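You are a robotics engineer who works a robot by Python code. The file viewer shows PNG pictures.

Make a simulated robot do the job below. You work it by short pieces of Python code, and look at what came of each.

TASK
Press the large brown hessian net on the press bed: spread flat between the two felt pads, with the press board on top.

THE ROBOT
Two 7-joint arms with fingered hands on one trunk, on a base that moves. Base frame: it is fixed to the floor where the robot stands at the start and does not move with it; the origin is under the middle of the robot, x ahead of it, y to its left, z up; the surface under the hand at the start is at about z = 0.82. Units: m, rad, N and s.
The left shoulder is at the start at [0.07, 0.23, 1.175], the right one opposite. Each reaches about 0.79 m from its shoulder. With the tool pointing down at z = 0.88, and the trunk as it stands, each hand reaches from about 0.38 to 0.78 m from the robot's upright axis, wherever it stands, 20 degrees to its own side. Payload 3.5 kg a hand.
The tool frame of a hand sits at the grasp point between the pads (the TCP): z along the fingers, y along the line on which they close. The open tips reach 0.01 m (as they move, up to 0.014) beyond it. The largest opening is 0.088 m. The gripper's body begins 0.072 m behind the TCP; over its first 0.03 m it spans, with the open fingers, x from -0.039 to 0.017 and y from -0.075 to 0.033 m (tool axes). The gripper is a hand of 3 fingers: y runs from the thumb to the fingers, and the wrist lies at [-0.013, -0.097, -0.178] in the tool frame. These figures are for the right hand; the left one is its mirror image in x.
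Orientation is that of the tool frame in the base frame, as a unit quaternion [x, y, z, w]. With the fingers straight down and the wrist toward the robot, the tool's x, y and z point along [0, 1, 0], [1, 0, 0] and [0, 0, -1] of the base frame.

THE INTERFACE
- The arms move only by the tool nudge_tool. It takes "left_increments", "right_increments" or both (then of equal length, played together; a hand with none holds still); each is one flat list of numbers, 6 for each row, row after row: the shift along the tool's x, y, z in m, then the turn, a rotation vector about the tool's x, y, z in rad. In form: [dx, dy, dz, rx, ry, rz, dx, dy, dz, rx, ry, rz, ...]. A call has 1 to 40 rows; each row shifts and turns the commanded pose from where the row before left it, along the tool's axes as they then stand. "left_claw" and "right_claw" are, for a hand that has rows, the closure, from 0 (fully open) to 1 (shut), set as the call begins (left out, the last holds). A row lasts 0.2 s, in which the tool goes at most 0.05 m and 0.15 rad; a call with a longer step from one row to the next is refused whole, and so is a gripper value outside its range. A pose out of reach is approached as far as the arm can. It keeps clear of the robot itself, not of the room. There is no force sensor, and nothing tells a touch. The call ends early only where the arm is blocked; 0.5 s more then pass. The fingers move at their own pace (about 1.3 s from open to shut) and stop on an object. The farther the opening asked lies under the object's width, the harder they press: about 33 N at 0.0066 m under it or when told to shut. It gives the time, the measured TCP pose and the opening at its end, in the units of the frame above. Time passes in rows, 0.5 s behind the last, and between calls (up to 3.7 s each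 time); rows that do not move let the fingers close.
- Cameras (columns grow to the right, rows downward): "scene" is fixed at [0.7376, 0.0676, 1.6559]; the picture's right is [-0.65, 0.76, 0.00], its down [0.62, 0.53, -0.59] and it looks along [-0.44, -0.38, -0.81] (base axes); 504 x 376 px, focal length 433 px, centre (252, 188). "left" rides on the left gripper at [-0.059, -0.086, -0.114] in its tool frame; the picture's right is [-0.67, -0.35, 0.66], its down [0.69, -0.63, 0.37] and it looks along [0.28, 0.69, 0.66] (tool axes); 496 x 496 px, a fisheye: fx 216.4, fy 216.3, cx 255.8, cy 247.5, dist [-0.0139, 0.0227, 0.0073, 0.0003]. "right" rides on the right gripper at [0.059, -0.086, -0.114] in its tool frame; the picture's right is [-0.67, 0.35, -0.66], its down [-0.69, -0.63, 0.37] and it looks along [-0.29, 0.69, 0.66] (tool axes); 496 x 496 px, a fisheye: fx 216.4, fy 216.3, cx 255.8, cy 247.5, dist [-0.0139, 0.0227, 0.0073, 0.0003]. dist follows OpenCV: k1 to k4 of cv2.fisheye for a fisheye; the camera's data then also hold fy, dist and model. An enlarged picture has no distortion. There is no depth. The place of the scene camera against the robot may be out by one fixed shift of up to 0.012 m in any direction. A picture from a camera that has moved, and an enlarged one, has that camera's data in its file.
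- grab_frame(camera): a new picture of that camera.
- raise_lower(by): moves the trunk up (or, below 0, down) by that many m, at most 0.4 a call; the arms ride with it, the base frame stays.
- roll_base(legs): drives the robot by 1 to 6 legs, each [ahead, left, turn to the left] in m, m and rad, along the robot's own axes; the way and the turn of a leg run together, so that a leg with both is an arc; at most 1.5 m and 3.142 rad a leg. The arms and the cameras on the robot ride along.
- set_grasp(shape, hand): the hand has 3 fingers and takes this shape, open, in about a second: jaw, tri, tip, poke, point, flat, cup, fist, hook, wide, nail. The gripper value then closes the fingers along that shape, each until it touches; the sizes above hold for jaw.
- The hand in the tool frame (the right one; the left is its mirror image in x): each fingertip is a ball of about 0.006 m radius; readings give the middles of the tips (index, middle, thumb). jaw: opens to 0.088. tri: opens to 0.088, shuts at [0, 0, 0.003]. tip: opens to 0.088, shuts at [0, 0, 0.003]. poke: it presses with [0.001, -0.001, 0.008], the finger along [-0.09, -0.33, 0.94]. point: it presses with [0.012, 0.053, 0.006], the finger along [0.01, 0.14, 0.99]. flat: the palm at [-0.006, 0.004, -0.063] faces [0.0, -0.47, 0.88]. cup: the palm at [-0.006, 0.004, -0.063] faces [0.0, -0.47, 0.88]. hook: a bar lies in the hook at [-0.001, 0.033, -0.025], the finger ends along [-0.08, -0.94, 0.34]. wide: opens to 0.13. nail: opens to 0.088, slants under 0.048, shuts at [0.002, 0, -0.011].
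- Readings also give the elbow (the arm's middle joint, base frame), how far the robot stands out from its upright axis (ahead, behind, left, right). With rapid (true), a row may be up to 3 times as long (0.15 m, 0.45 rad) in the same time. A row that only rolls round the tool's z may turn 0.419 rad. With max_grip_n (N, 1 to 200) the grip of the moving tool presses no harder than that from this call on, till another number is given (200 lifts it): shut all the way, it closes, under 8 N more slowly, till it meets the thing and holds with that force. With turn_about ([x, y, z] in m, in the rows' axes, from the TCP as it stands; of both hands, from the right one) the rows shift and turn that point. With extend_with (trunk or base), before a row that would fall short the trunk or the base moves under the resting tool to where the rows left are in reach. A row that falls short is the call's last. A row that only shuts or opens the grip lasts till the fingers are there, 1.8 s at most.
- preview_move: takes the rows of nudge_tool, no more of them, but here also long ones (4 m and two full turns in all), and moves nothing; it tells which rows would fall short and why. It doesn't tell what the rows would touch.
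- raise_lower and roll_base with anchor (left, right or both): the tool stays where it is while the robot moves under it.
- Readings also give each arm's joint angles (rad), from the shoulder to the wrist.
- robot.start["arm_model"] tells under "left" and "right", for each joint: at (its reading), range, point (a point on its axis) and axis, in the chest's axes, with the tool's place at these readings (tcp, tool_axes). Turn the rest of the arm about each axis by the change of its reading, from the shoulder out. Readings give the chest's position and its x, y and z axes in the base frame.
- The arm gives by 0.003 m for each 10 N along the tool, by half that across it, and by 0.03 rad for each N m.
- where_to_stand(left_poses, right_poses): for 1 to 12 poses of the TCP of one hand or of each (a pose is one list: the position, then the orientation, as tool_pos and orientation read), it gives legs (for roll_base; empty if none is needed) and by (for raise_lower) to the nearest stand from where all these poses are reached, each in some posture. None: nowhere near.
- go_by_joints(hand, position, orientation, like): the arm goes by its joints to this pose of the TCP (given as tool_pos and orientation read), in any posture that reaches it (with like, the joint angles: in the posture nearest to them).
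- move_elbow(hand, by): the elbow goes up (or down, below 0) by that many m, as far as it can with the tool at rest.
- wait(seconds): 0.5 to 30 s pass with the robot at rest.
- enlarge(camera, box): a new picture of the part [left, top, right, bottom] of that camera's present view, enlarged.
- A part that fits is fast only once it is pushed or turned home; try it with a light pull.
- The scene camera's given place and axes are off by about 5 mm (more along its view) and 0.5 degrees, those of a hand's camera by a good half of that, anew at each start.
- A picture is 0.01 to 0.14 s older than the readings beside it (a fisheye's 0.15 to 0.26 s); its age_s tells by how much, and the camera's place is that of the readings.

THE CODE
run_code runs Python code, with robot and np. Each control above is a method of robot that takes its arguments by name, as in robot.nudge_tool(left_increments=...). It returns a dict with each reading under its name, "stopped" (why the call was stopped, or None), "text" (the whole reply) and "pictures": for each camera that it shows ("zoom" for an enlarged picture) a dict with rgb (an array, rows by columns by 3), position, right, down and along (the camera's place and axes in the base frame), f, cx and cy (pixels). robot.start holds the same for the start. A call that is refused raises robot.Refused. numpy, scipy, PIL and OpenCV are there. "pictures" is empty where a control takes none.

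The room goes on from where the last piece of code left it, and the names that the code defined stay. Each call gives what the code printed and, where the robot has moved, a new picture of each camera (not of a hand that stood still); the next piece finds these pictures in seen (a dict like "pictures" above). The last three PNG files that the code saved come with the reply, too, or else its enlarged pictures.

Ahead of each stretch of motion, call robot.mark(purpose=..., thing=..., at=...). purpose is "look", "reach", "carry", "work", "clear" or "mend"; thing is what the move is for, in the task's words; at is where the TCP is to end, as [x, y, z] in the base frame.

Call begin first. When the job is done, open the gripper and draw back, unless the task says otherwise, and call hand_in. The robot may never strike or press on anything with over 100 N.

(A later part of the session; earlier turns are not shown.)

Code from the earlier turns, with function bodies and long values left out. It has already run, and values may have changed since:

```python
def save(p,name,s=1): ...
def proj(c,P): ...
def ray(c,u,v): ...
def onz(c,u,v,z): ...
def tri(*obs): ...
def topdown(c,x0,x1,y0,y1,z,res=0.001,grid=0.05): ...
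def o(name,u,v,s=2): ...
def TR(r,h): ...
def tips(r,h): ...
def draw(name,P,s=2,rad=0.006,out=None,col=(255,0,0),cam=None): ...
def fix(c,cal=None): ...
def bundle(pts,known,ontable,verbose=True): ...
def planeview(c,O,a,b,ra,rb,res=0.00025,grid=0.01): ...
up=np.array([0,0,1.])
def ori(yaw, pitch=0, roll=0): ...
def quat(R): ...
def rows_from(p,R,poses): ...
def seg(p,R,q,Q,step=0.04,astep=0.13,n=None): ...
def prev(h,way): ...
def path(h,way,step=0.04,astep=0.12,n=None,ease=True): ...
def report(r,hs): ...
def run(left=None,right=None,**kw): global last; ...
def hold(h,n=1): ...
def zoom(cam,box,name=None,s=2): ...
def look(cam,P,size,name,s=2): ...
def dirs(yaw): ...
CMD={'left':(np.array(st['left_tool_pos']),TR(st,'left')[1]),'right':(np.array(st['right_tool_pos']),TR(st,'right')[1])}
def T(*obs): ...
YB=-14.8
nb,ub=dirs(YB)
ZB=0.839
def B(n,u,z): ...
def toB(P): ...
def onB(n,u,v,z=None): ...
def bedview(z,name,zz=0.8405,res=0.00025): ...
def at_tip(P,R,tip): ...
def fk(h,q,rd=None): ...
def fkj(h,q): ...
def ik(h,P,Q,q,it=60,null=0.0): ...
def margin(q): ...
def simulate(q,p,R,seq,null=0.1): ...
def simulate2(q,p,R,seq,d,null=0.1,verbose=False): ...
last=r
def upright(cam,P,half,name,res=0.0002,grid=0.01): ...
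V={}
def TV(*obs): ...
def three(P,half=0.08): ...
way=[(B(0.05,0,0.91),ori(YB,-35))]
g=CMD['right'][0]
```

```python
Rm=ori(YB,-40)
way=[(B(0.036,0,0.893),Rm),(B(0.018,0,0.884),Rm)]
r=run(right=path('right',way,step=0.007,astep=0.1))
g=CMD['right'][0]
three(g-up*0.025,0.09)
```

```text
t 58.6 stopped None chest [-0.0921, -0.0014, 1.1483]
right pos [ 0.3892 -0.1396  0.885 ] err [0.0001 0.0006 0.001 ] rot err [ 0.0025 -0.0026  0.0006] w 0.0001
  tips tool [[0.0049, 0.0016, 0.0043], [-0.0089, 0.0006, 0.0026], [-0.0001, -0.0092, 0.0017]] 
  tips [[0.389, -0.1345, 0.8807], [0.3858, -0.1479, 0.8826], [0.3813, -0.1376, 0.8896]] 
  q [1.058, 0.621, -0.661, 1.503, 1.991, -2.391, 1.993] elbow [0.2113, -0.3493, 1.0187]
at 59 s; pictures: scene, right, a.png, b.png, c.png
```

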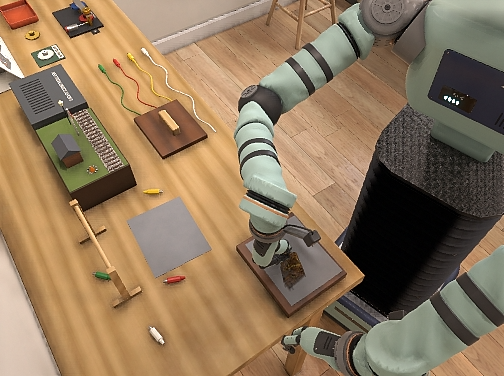

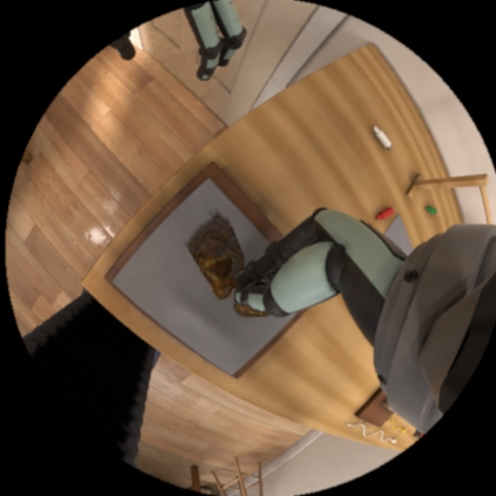

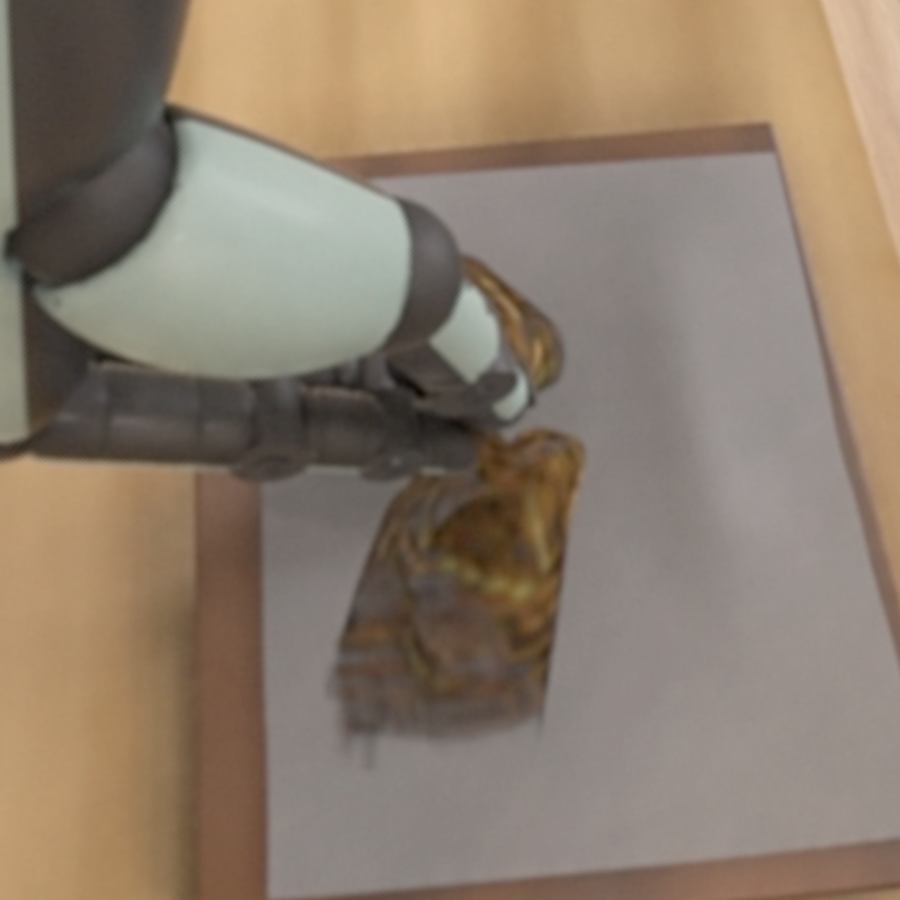

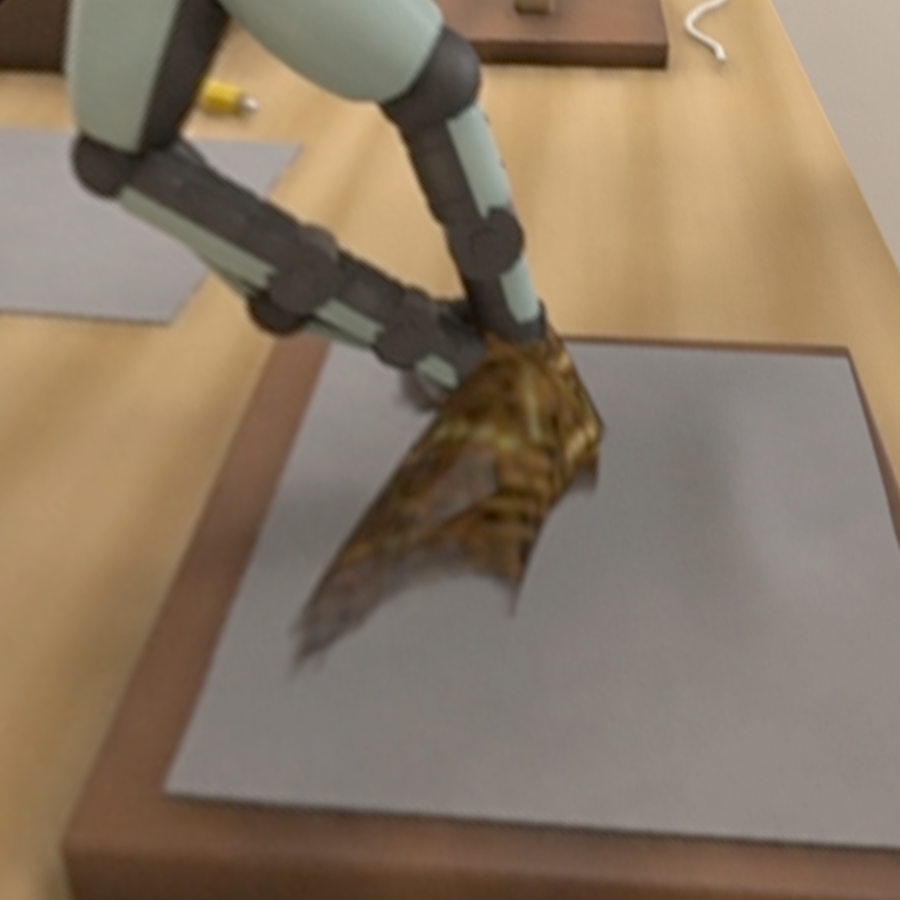

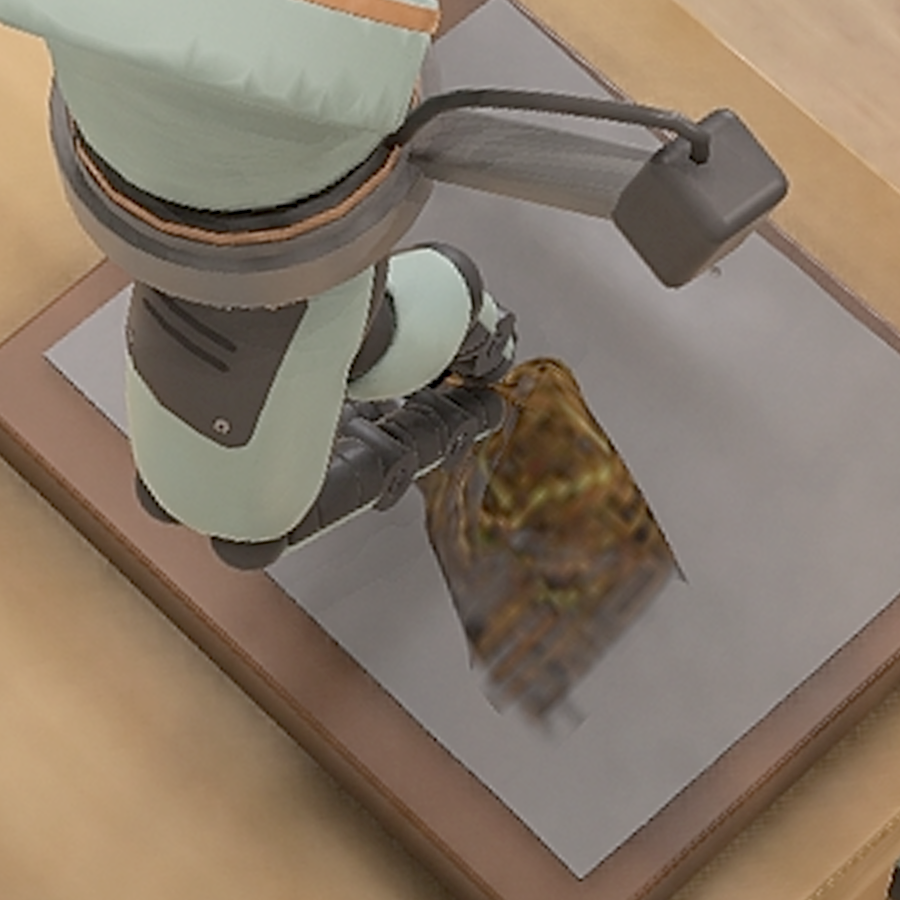

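```python
print('tips',[toB(t) for t in tips(last,'right')])
print('far-left',TV(('b',298,668),('c',550,738),('a',348,750)))
print('near-left',TV(('b',512,612),('c',686,582),('a',541,740)))
print('near bulge',TV(('b',603,430),('a',585,465)), 'near edge',TV(('b',597,487),('a',562,360)))
P,_=V['b']['position'],0
print('far right?',toB(onz(V['b'],415,400,0.843)),'near edge on felt',toB(onz(V['b'],597,487,0.843)))
upright('left',B(0.01,0,0.86),0.045,'b2',res=0.0001)
```

```text
tips [array([0.0164, 0.0055, 0.8807]), array([ 0.0167, -0.0083,  0.8826]), array([0.0098, 0.0005, 0.8896])]
far-left (array([0.042 , 0.054 , 0.8461]), [0.0025, 0.0014, 0.0011])
near-left (array([0.0057, 0.0555, 0.863 ]), [0.0024, 0.0012, 0.0022])
near bulge (array([-0.0091,  0.0088,  0.8698]), [0.0027, 0.0027]) near edge (array([-0.0125, -0.0298,  0.8321]), [0.0006, 0.0006])
far right? [ 0.0303 -0.0474  0.843 ] near edge on felt [-0.0123 -0.0134  0.843 ]
at 59 s; pictures: b2.png
```

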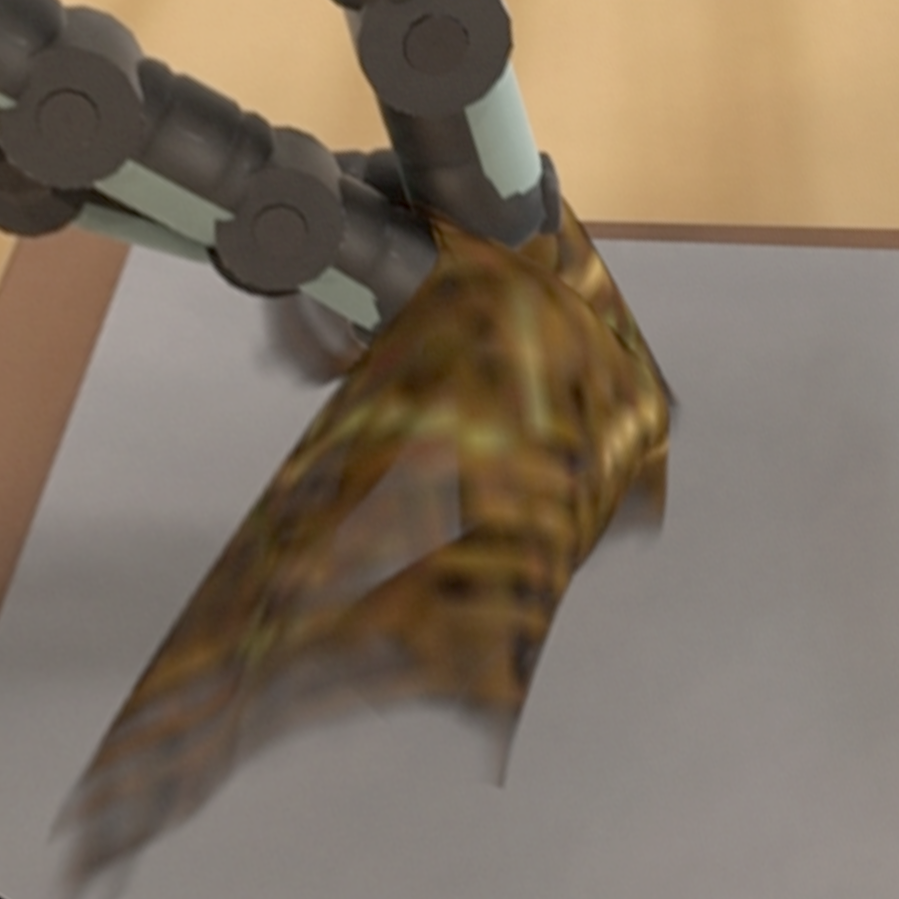

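```python
way=[(B(0.006,0,0.872),Rm),(B(-0.006,0,0.858),Rm)]
r=run(right=path('right',way,step=0.007,astep=0.1))
g=CMD['right'][0]
three(g-up*0.01,0.09)
```

```text
t 60.3 stopped None chest [-0.0937, 0.0008, 1.148]
right pos [ 0.3657 -0.1333  0.8587] err [-0.0002  0.0008  0.0007] rot err [ 0.0025 -0.0026  0.0006] w 0.0001
  tips tool [[0.0049, 0.0016, 0.0043], [-0.0089, 0.0006, 0.0026], [-0.0001, -0.0092, 0.0017]] 
  tips [[0.3655, -0.1282, 0.8544], [0.3623, -0.1416, 0.8563], [0.3578, -0.1313, 0.8633]] 
  q [0.972, 0.606, -0.661, 1.581, 1.925, -2.37, 2.014] elbow [0.1978, -0.3519, 0.9975]
at 60 s; pictures: scene, right, a.png, b.png, c.png
```

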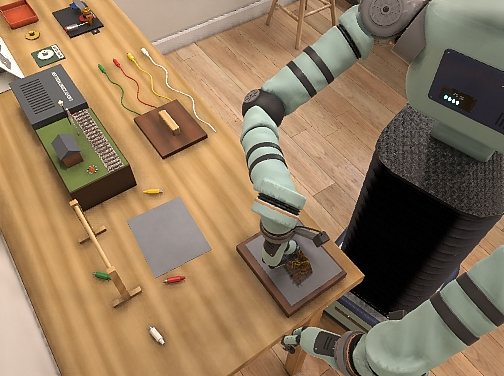

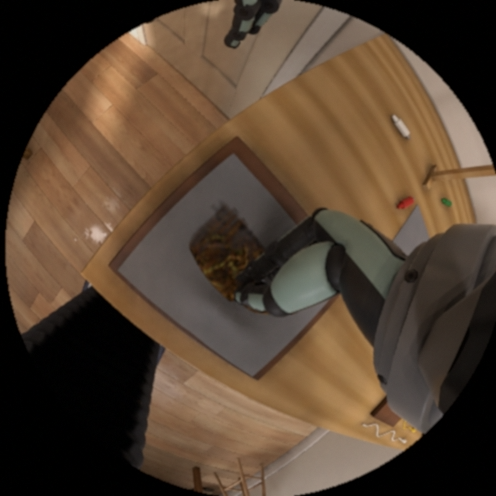

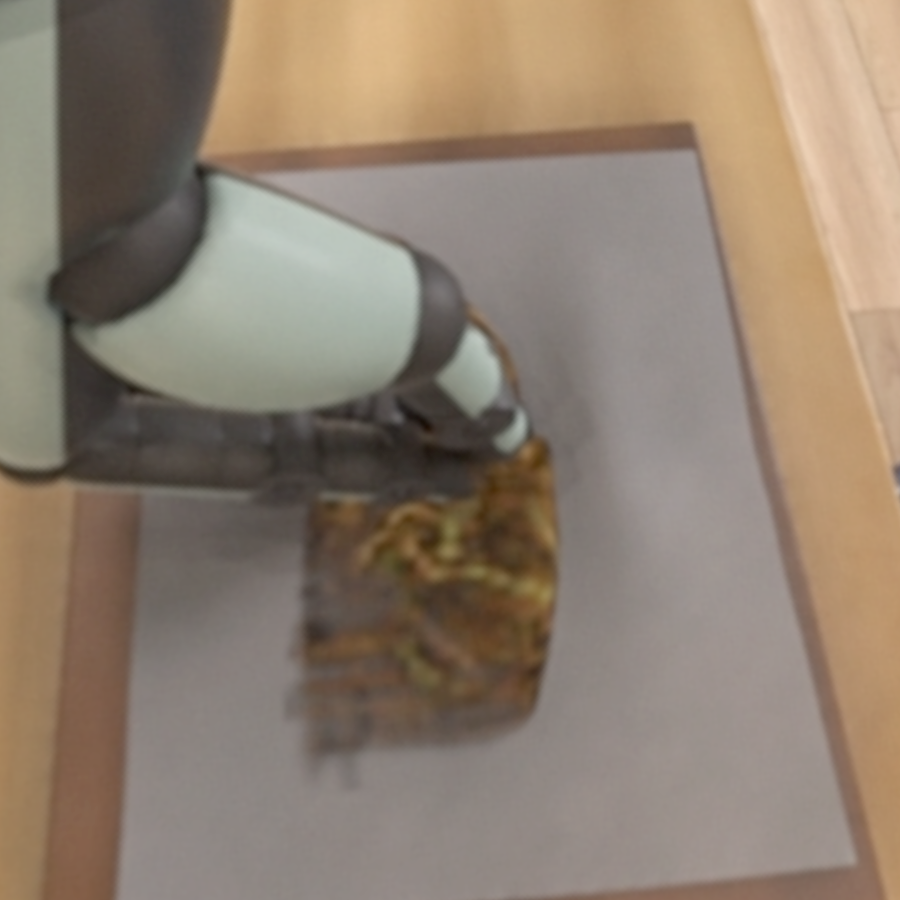

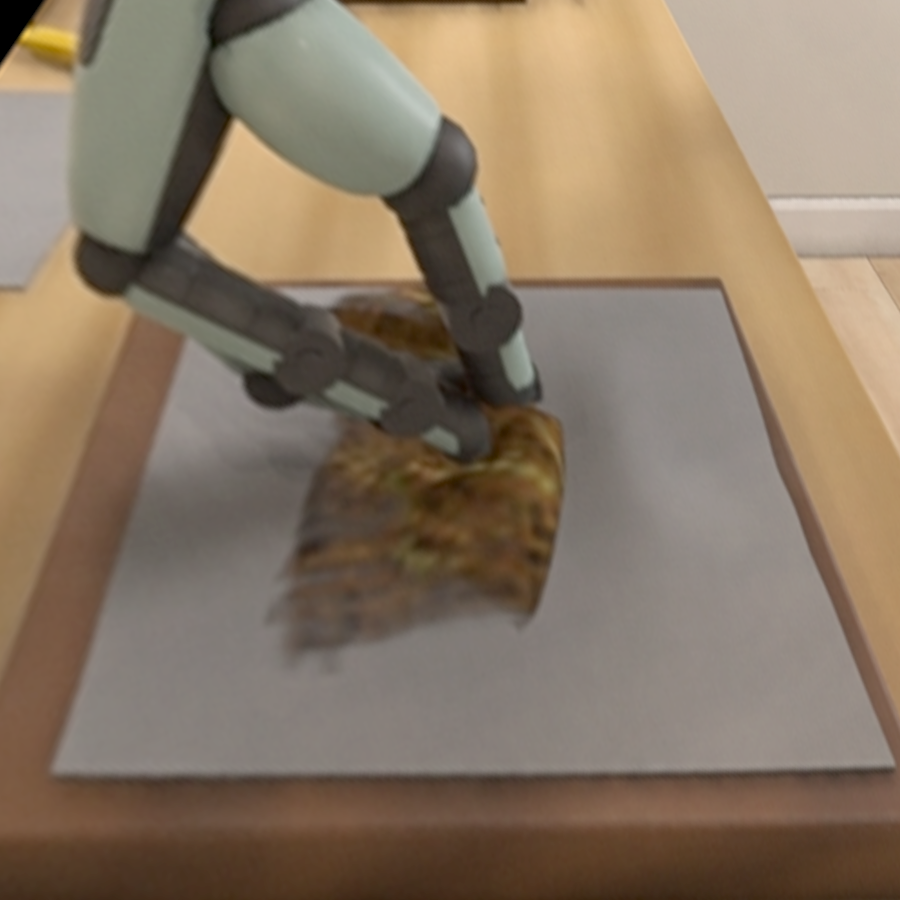

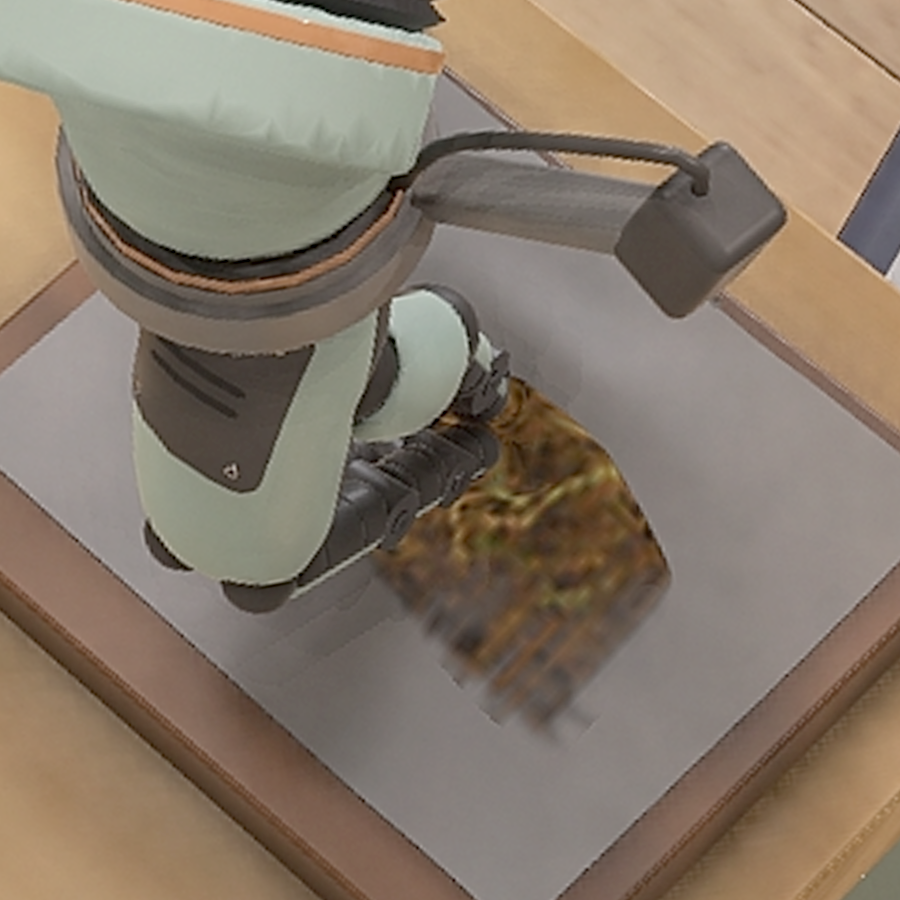

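```python
def gam(im): return (255*(im/255.)**0.7).astype(np.uint8)
def bv(cam,name,zz=0.843):
    im=bedview(look(cam,B(0,0,ZB),0.28 if cam!='scene' else 0.24,None),name,zz); save(gam(im),name+'.png')
bv('right','p1'); bv('left','p2'); upright('left',B(0.01,-0.03,0.855),0.04,'b2',res=0.0001)
```

```text
at 60 s; pictures: p1.png, p2.png, b2.png
```

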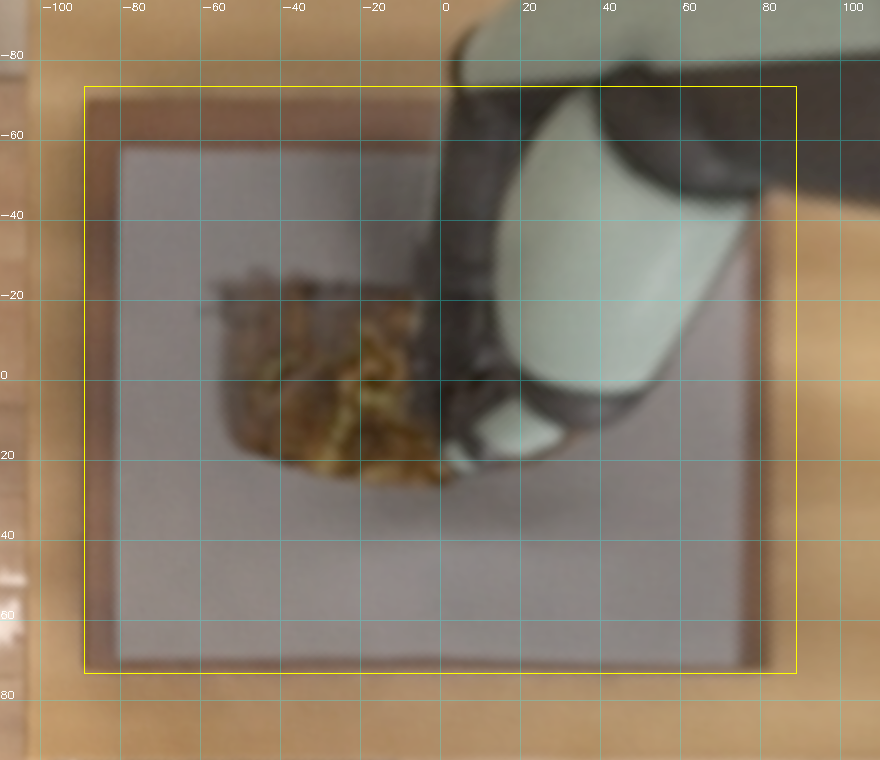

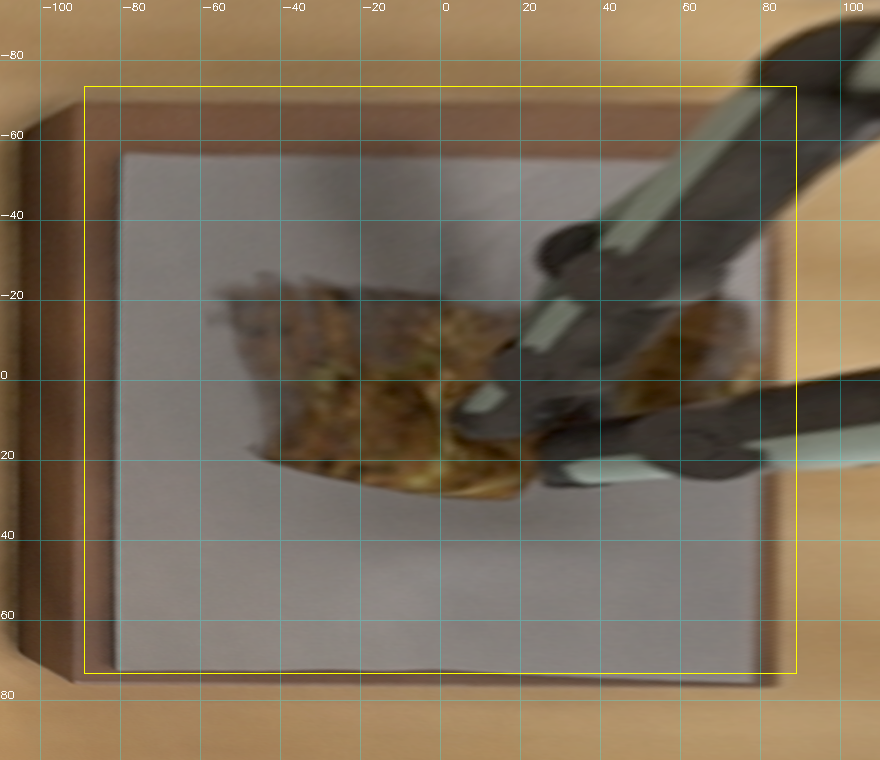

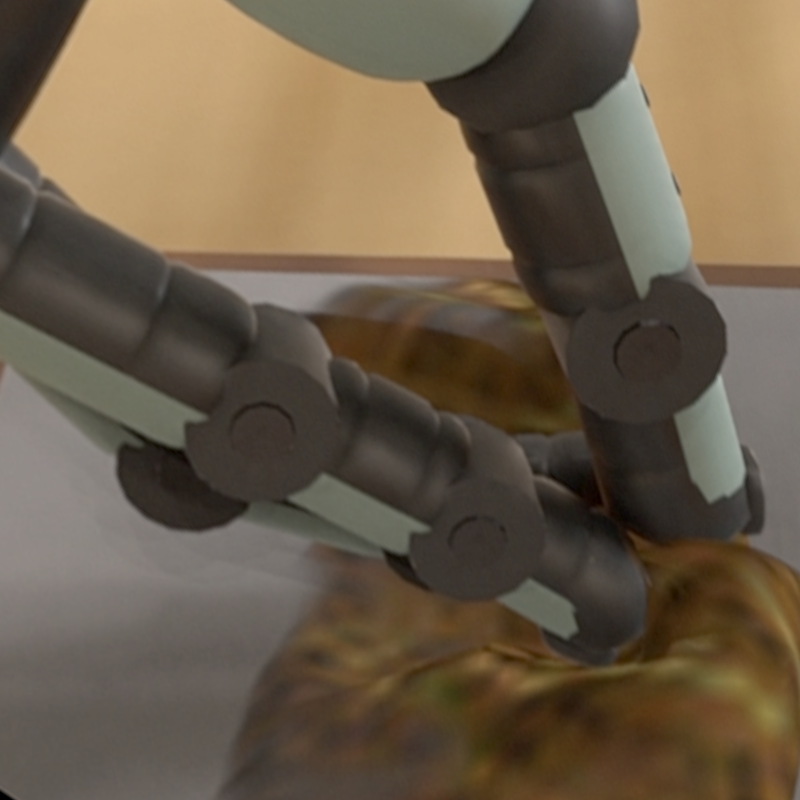

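```python
Rm2=ori(YB,-25)
robot.mark(purpose='work',thing='large brown hessian net',at=[float(v) for v in B(0.03,0,0.858)])
r=run(right=path('right',[(B(0.026,0,0.858),Rm2)],step=0.008,astep=0.07))
g=CMD['right'][0]
three(g-up*0.01,0.09)
```

```text
t 62.0 stopped None chest [-0.0938, 0.0008, 1.1479]
right pos [ 0.3963 -0.141   0.8579] err [-0.0006  0.0012 -0.0001] rot err [-0.0001  0.0021  0.0013] w 0.0001
  tips tool [[0.0049, 0.0016, 0.0043], [-0.0089, 0.0006, 0.0026], [-0.0001, -0.0092, 0.0017]] 
  tips [[0.3972, -0.1362, 0.8533], [0.3935, -0.1495, 0.8553], [0.3875, -0.1388, 0.8603]] 
  q [0.925, 0.59, -0.627, 1.676, 1.593, -2.279, 1.929] elbow [0.1879, -0.3498, 0.9883]
at 62 s; pictures: scene, right, a.png, b.png, c.png
```

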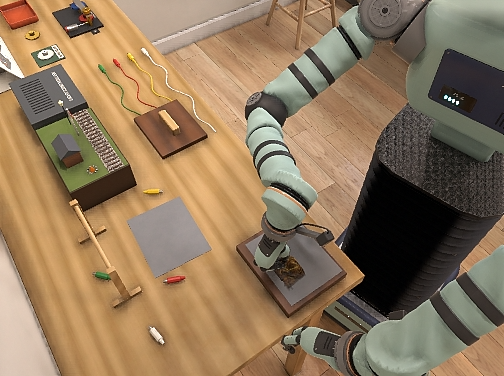

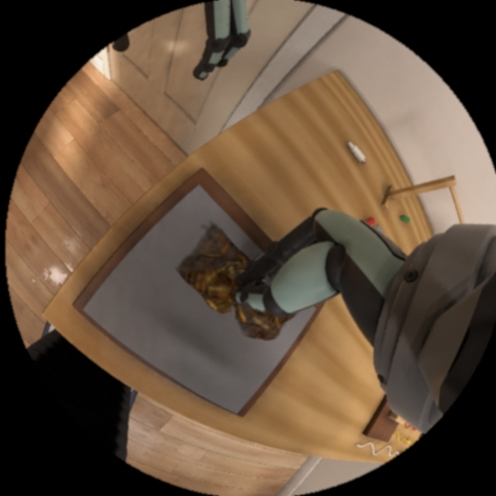

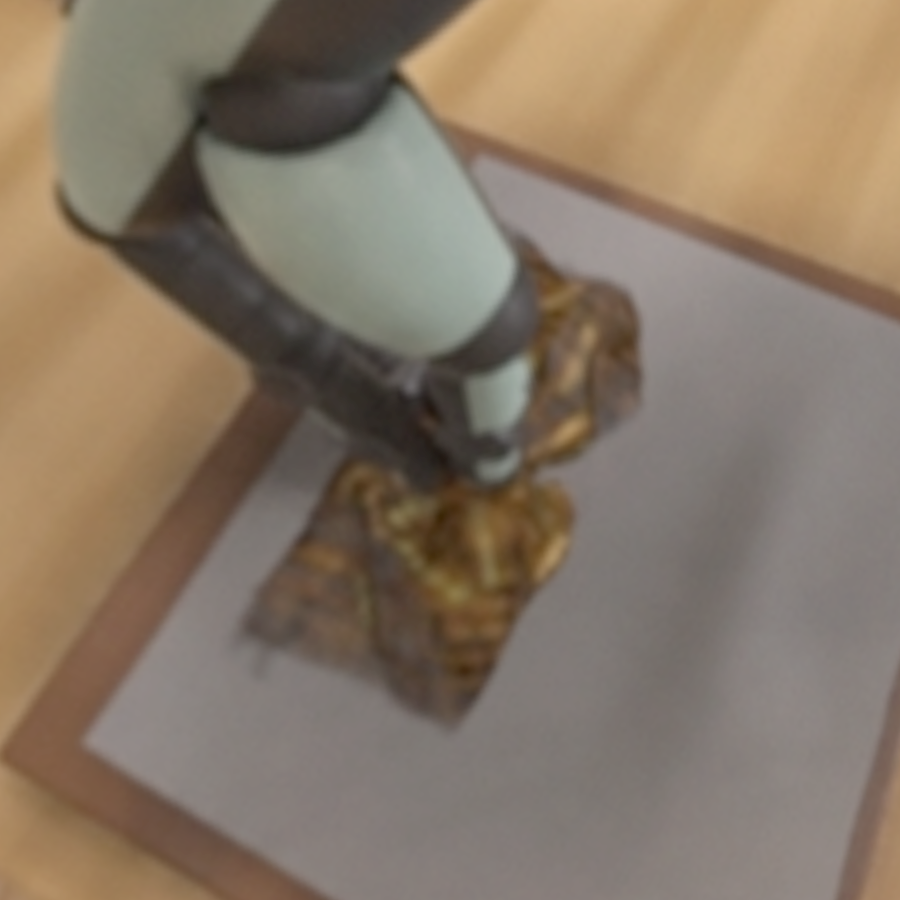

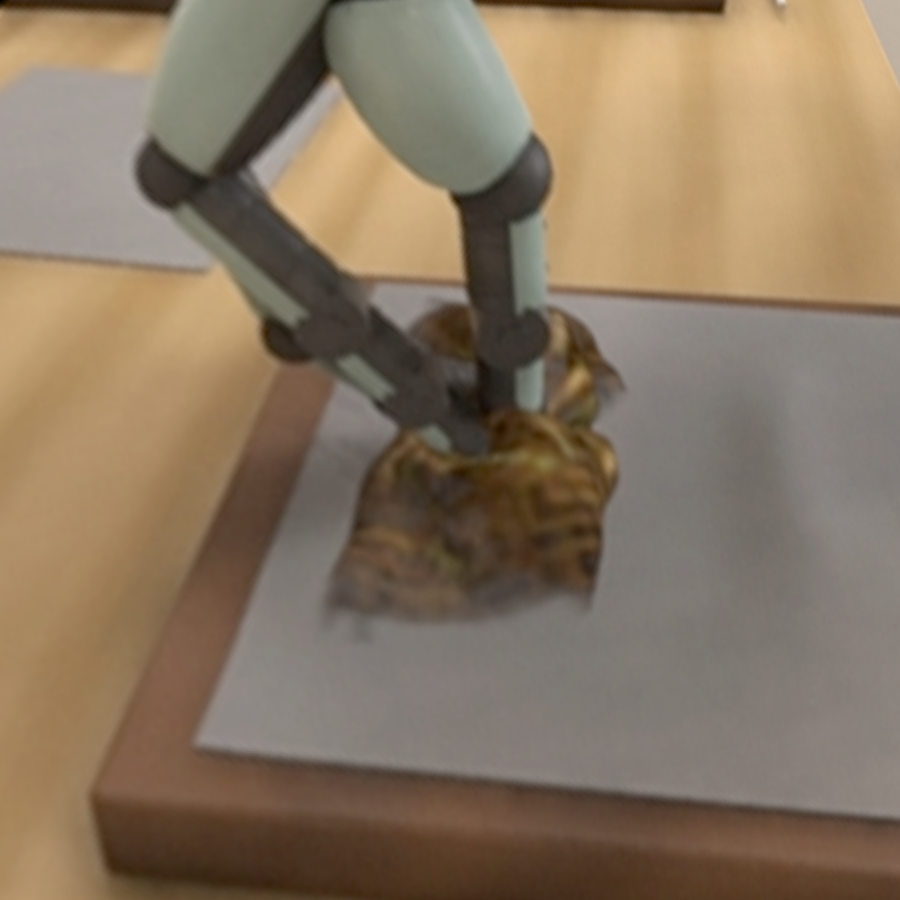

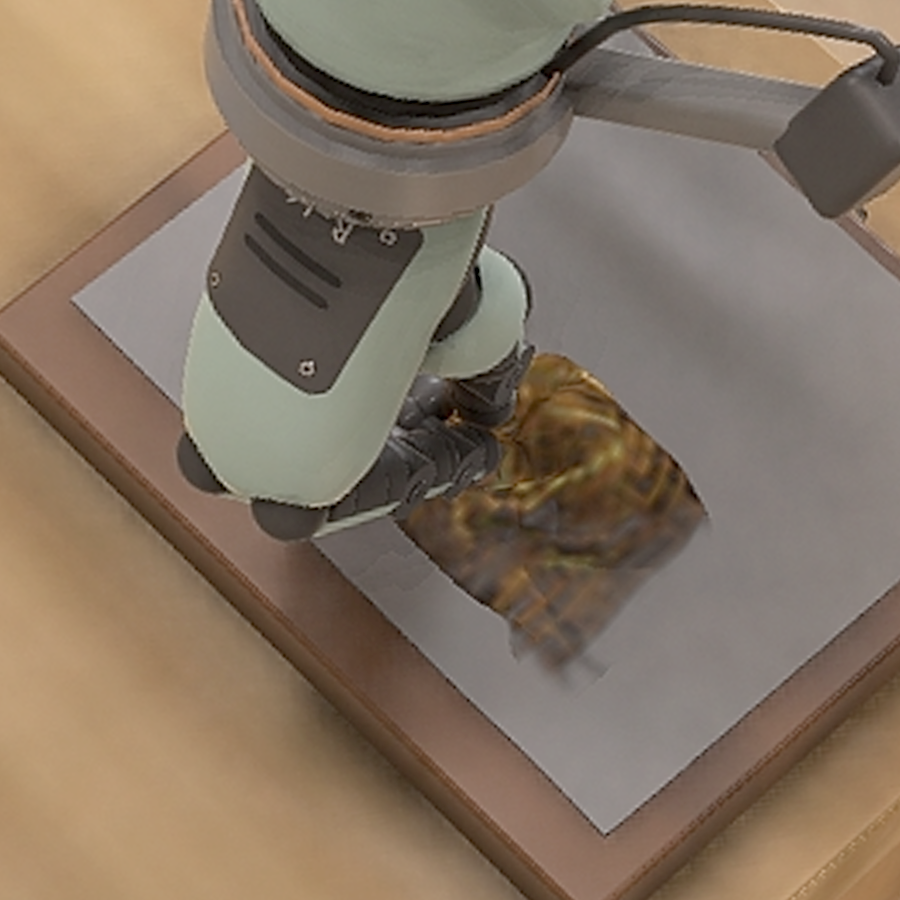

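```python
def sim(h,seq,null=0.1):
    q=np.array(last[h+'_joint angles']); p,R=CMD[h]
    for name,P,Q in seq:
        worst=9;err=0
        for pp,RR in seg(p,R,P,Q,step=0.03,astep=0.1):
            q,e,Pn=ik(h,pp,RR,q,it=7,null=null); worst=min(worst,margin(q)); err=max(err,e)
        p,R=np.array(P,float),Q
        print(f'  {h} {name:7s}',q.round(2),'m',round(worst,2),'err',round(err,4),'elb',Pn[3].round(2),'wr',Pn[5].round(2))
RL=ori(YB,0,-55); RR=ori(YB,0,55)
sR=[('lift',B(0.03,-0.02,1.05),ori(YB,-35)),('away',B(0.03,-0.09,1.05),ori(YB,-15,15)),('pre2',B(0.04,-0.04,0.94),RR),('c2',B(0.04,0.02,0.90),RR),('spread',B(0.05,-0.062,0.96),ori(YB,0,45)),('lay',B(-0.058,-0.062,0.853),ori(YB,15,40))]
sL=[('pre',B(0.04,0.09,1.04),RL),('c1',B(0.04,0.03,1.01),RL),('up',B(0.04,0.03,1.04),RL),('spread',B(0.05,0.062,0.96),ori(YB,0,-45)),('lay',B(-0.058,0.062,0.853),ori(YB,15,-40))]
sim('right',sR); sim('left',sL)
print(prev('right',[s[1:] for s in sR]).split('\n')[0]); print(prev('left',[s[1:] for s in sL]).split('\n')[0])
```

```text
right lift    [ 1.49  0.92 -0.89  1.55  2.41 -2.37  2.07] m 0.45 err 0.0 elb [ 0.23 -0.38  1.17] wr [ 0.41 -0.18  1.25]
  right away    [ 1.1   1.26 -0.55  2.01  1.97 -1.92  1.91] m 0.5 err 0.0 elb [ 0.14 -0.48  1.14] wr [ 0.31 -0.27  1.24]
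  right pre2    [ 0.33  0.86 -0.2   2.1   1.11 -0.96  1.53] m 0.38 err 0.0 elb [ 0.03 -0.46  0.95] wr [ 0.27 -0.31  1.03]
  right c2      [ 0.39  0.66 -0.33  2.01  0.89 -0.97  1.55] m 0.44 err 0.0 elb [ 0.05 -0.4   0.91] wr [ 0.28 -0.25  0.99]
  right spread  [ 0.42  0.97 -0.19  2.11  1.21 -1.17  1.6 ] m 0.4 err 0.0 elb [ 0.05 -0.47  0.98] wr [ 0.28 -0.31  1.08]
  right lay     [-0.1   0.68 -0.27  2.34  0.43 -0.86  1.39] m 0.17 err 0.0 elb [-0.09 -0.42  0.91] wr [ 0.15 -0.27  0.95]
  left pre     [ 1.92  0.84 -1.84  1.69 -2.01  0.04 -1.25] m 0.02 err 0.0 elb [0.24 0.34 1.25] wr [0.38 0.11 1.13]
  left c1      [ 1.67  0.69 -1.54  1.65 -2.29  0.33 -1.29] m 0.57 err 0.0 elb [0.26 0.31 1.17] wr [0.36 0.06 1.1 ]
  left up      [ 1.75  0.72 -1.55  1.66 -2.17  0.33 -1.34] m 0.63 err 0.0 elb [0.26 0.31 1.2 ] wr [0.36 0.06 1.13]
  left spread  [ 1.7   0.68 -1.66  1.59 -2.21  0.34 -1.45] m 0.65 err 0.0 elb [0.26 0.31 1.18] wr [0.38 0.07 1.08]
  left lay     [ 0.73  0.58 -1.    1.97 -2.86  0.85 -1.95] m 0.0 err 0.1214 elb [0.14 0.36 0.93] wr [0.24 0.09 0.96]
every row is in reach
left hand would fall short: row 6, 9 (row 6: the arm would meet the other arm; short by 0.009 m and 0.0 rad; another posture of the arm reaches the last pose; with extend_with the robot looks for a place from which the rows are in reach)
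at 62 s; pictures: scene
```

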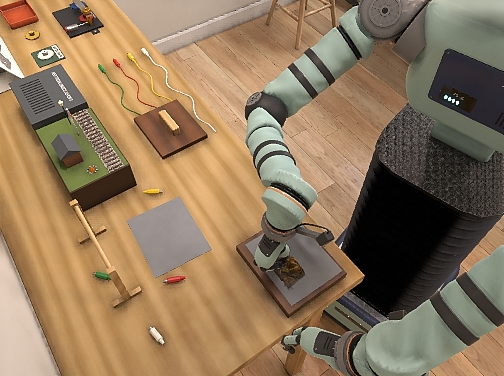

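```python
g=B(0.04,-0.02,1.04)
robot.mark(purpose='mend',thing='large brown hessian net',at=[float(v) for v in g])
r=run(right=path('right',[(B(0.026,0,0.90),ori(YB,-30)),(g,ori(YB,-35))],step=0.025))
upright('right',g-up*0.03,0.08,'a',res=0.08/450); upright('left',g-up*0.03,0.08,'b',res=0.08/450); upright('scene',g-up*0.03,0.08,'c',res=0.08/450)
```

```text
t 64.6 stopped None chest [-0.0919, -0.0017, 1.1496]
right pos [ 0.4049 -0.1643  1.0402] err [-0.0004  0.0009  0.0002] rot err [-0.001  -0.0051  0.0025] w 0.0001
  tips tool [[0.0049, 0.0016, 0.0043], [-0.0089, 0.0006, 0.0026], [-0.0001, -0.0092, 0.0017]] 
  tips [[0.405, -0.1593, 1.0358], [0.4017, -0.1727, 1.0377], [0.3966, -0.1622, 1.044]] 
  q [1.454, 0.881, -0.838, 1.52, 2.386, -2.423, 2.086] elbow [0.2296, -0.3769, 1.1516]
at 65 s; pictures: scene, right, a.png, b.png, c.png
```

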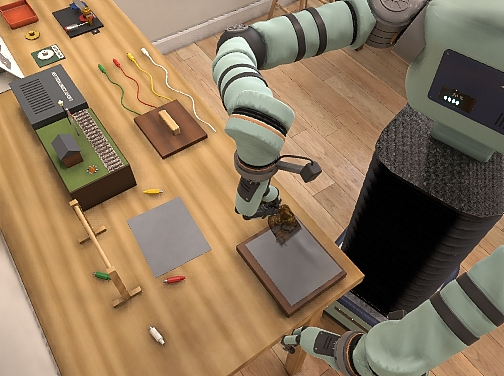

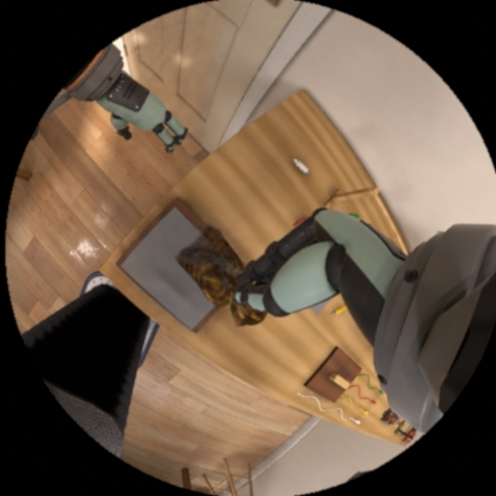

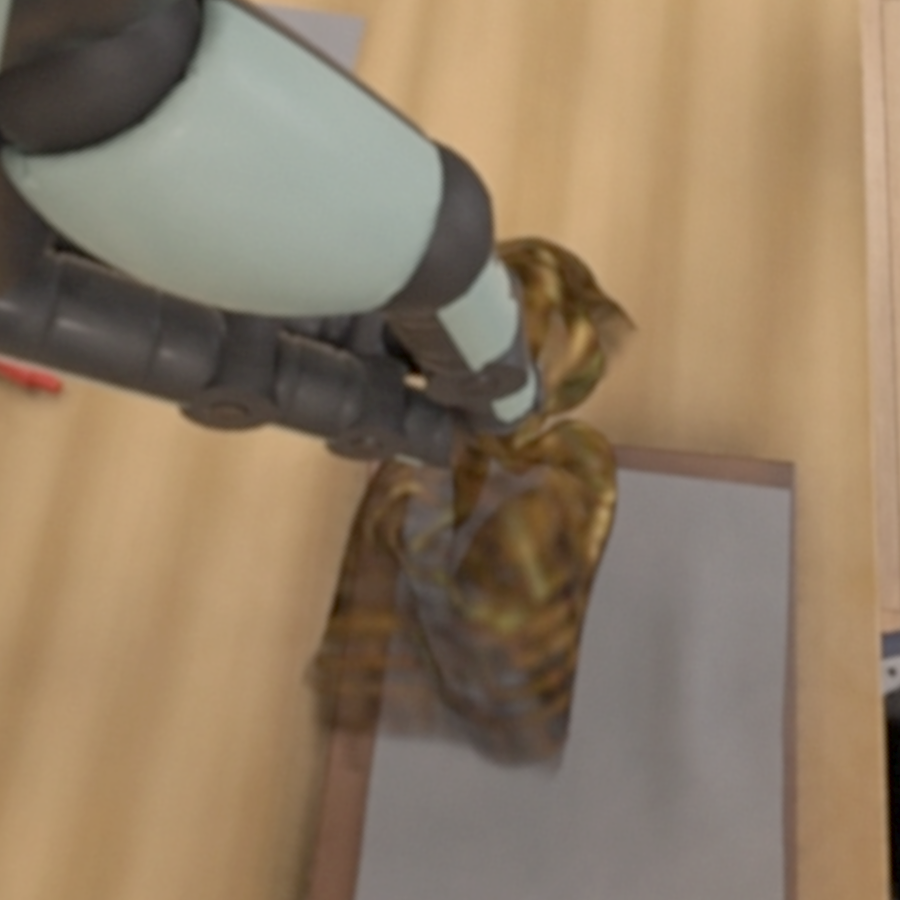

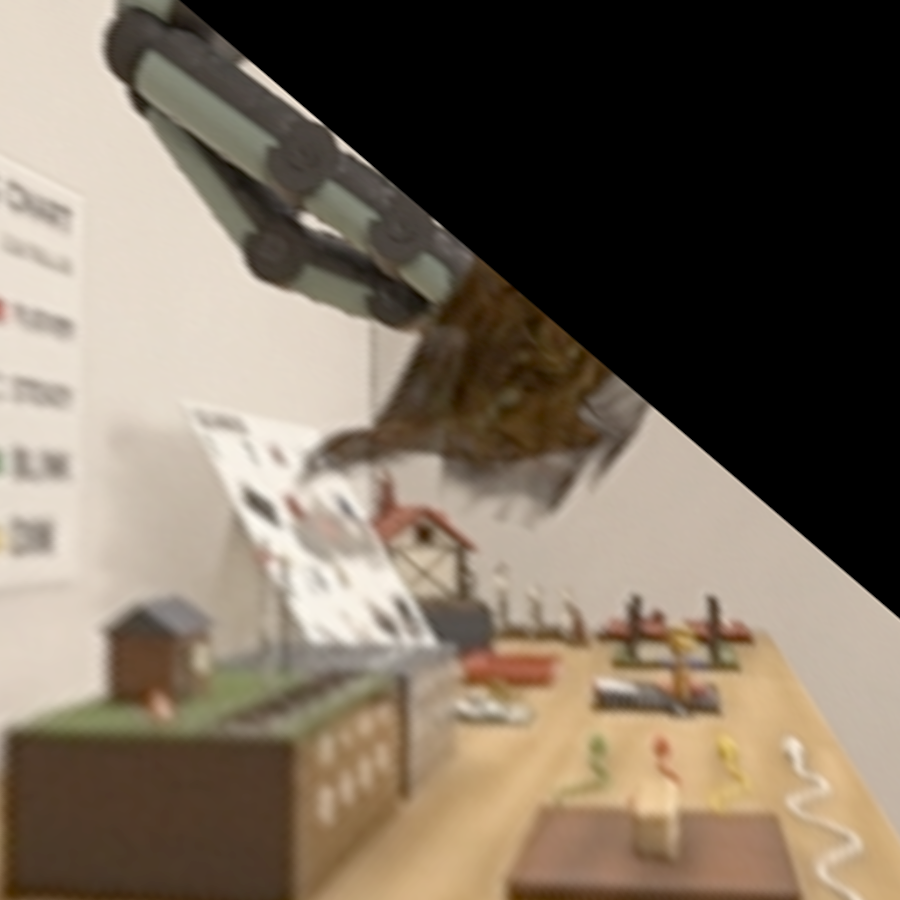

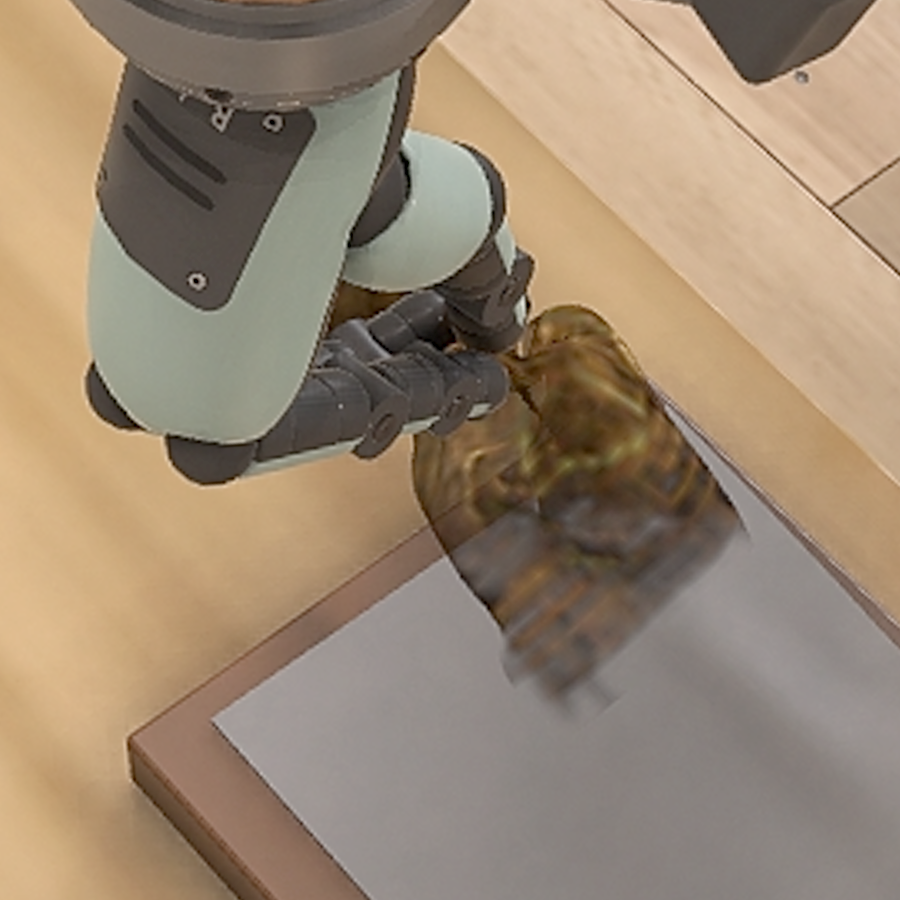

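```python
print('tips',[toB(t) for t in tips(last,'right')])
print('corner',TV(('a',318,722),('c',560,705),('b',305,475)), TV(('a',318,722),('c',560,705)))
print('notch',TV(('a',307,680),('c',508,672)))
print('left edge mid',TV(('a',460,745),('c',665,605)),' near end',TV(('a',560,770),('c',748,540)))
upright('left',B(0.055,0.03,1.005),0.045,'b2',res=0.0001)
upright('right',B(0.055,0.02,1.005),0.045,'a2',res=0.0001)
upright('scene',B(0.055,0.02,1.005),0.045,'c2',res=0.0001)
```

```text
tips [array([ 0.0383, -0.0144,  1.0358]), array([ 0.0384, -0.0282,  1.0377]), array([ 0.0309, -0.0194,  1.044 ])]
corner (array([0.0555, 0.0285, 1.0041]), [0.0017, 0.0009, 0.0023]) (array([0.0568, 0.0291, 1.0051]), [0.0006, 0.0006])
notch (array([0.0601, 0.0214, 1.0087]), [0.0011, 0.0011])
left edge mid (array([0.0333, 0.0303, 1.0146]), [0.0002, 0.0002])  near end (array([0.0179, 0.0331, 1.0239]), [0.0002, 0.0002])
at 65 s; pictures: b2.png, a2.png, c2.png
```

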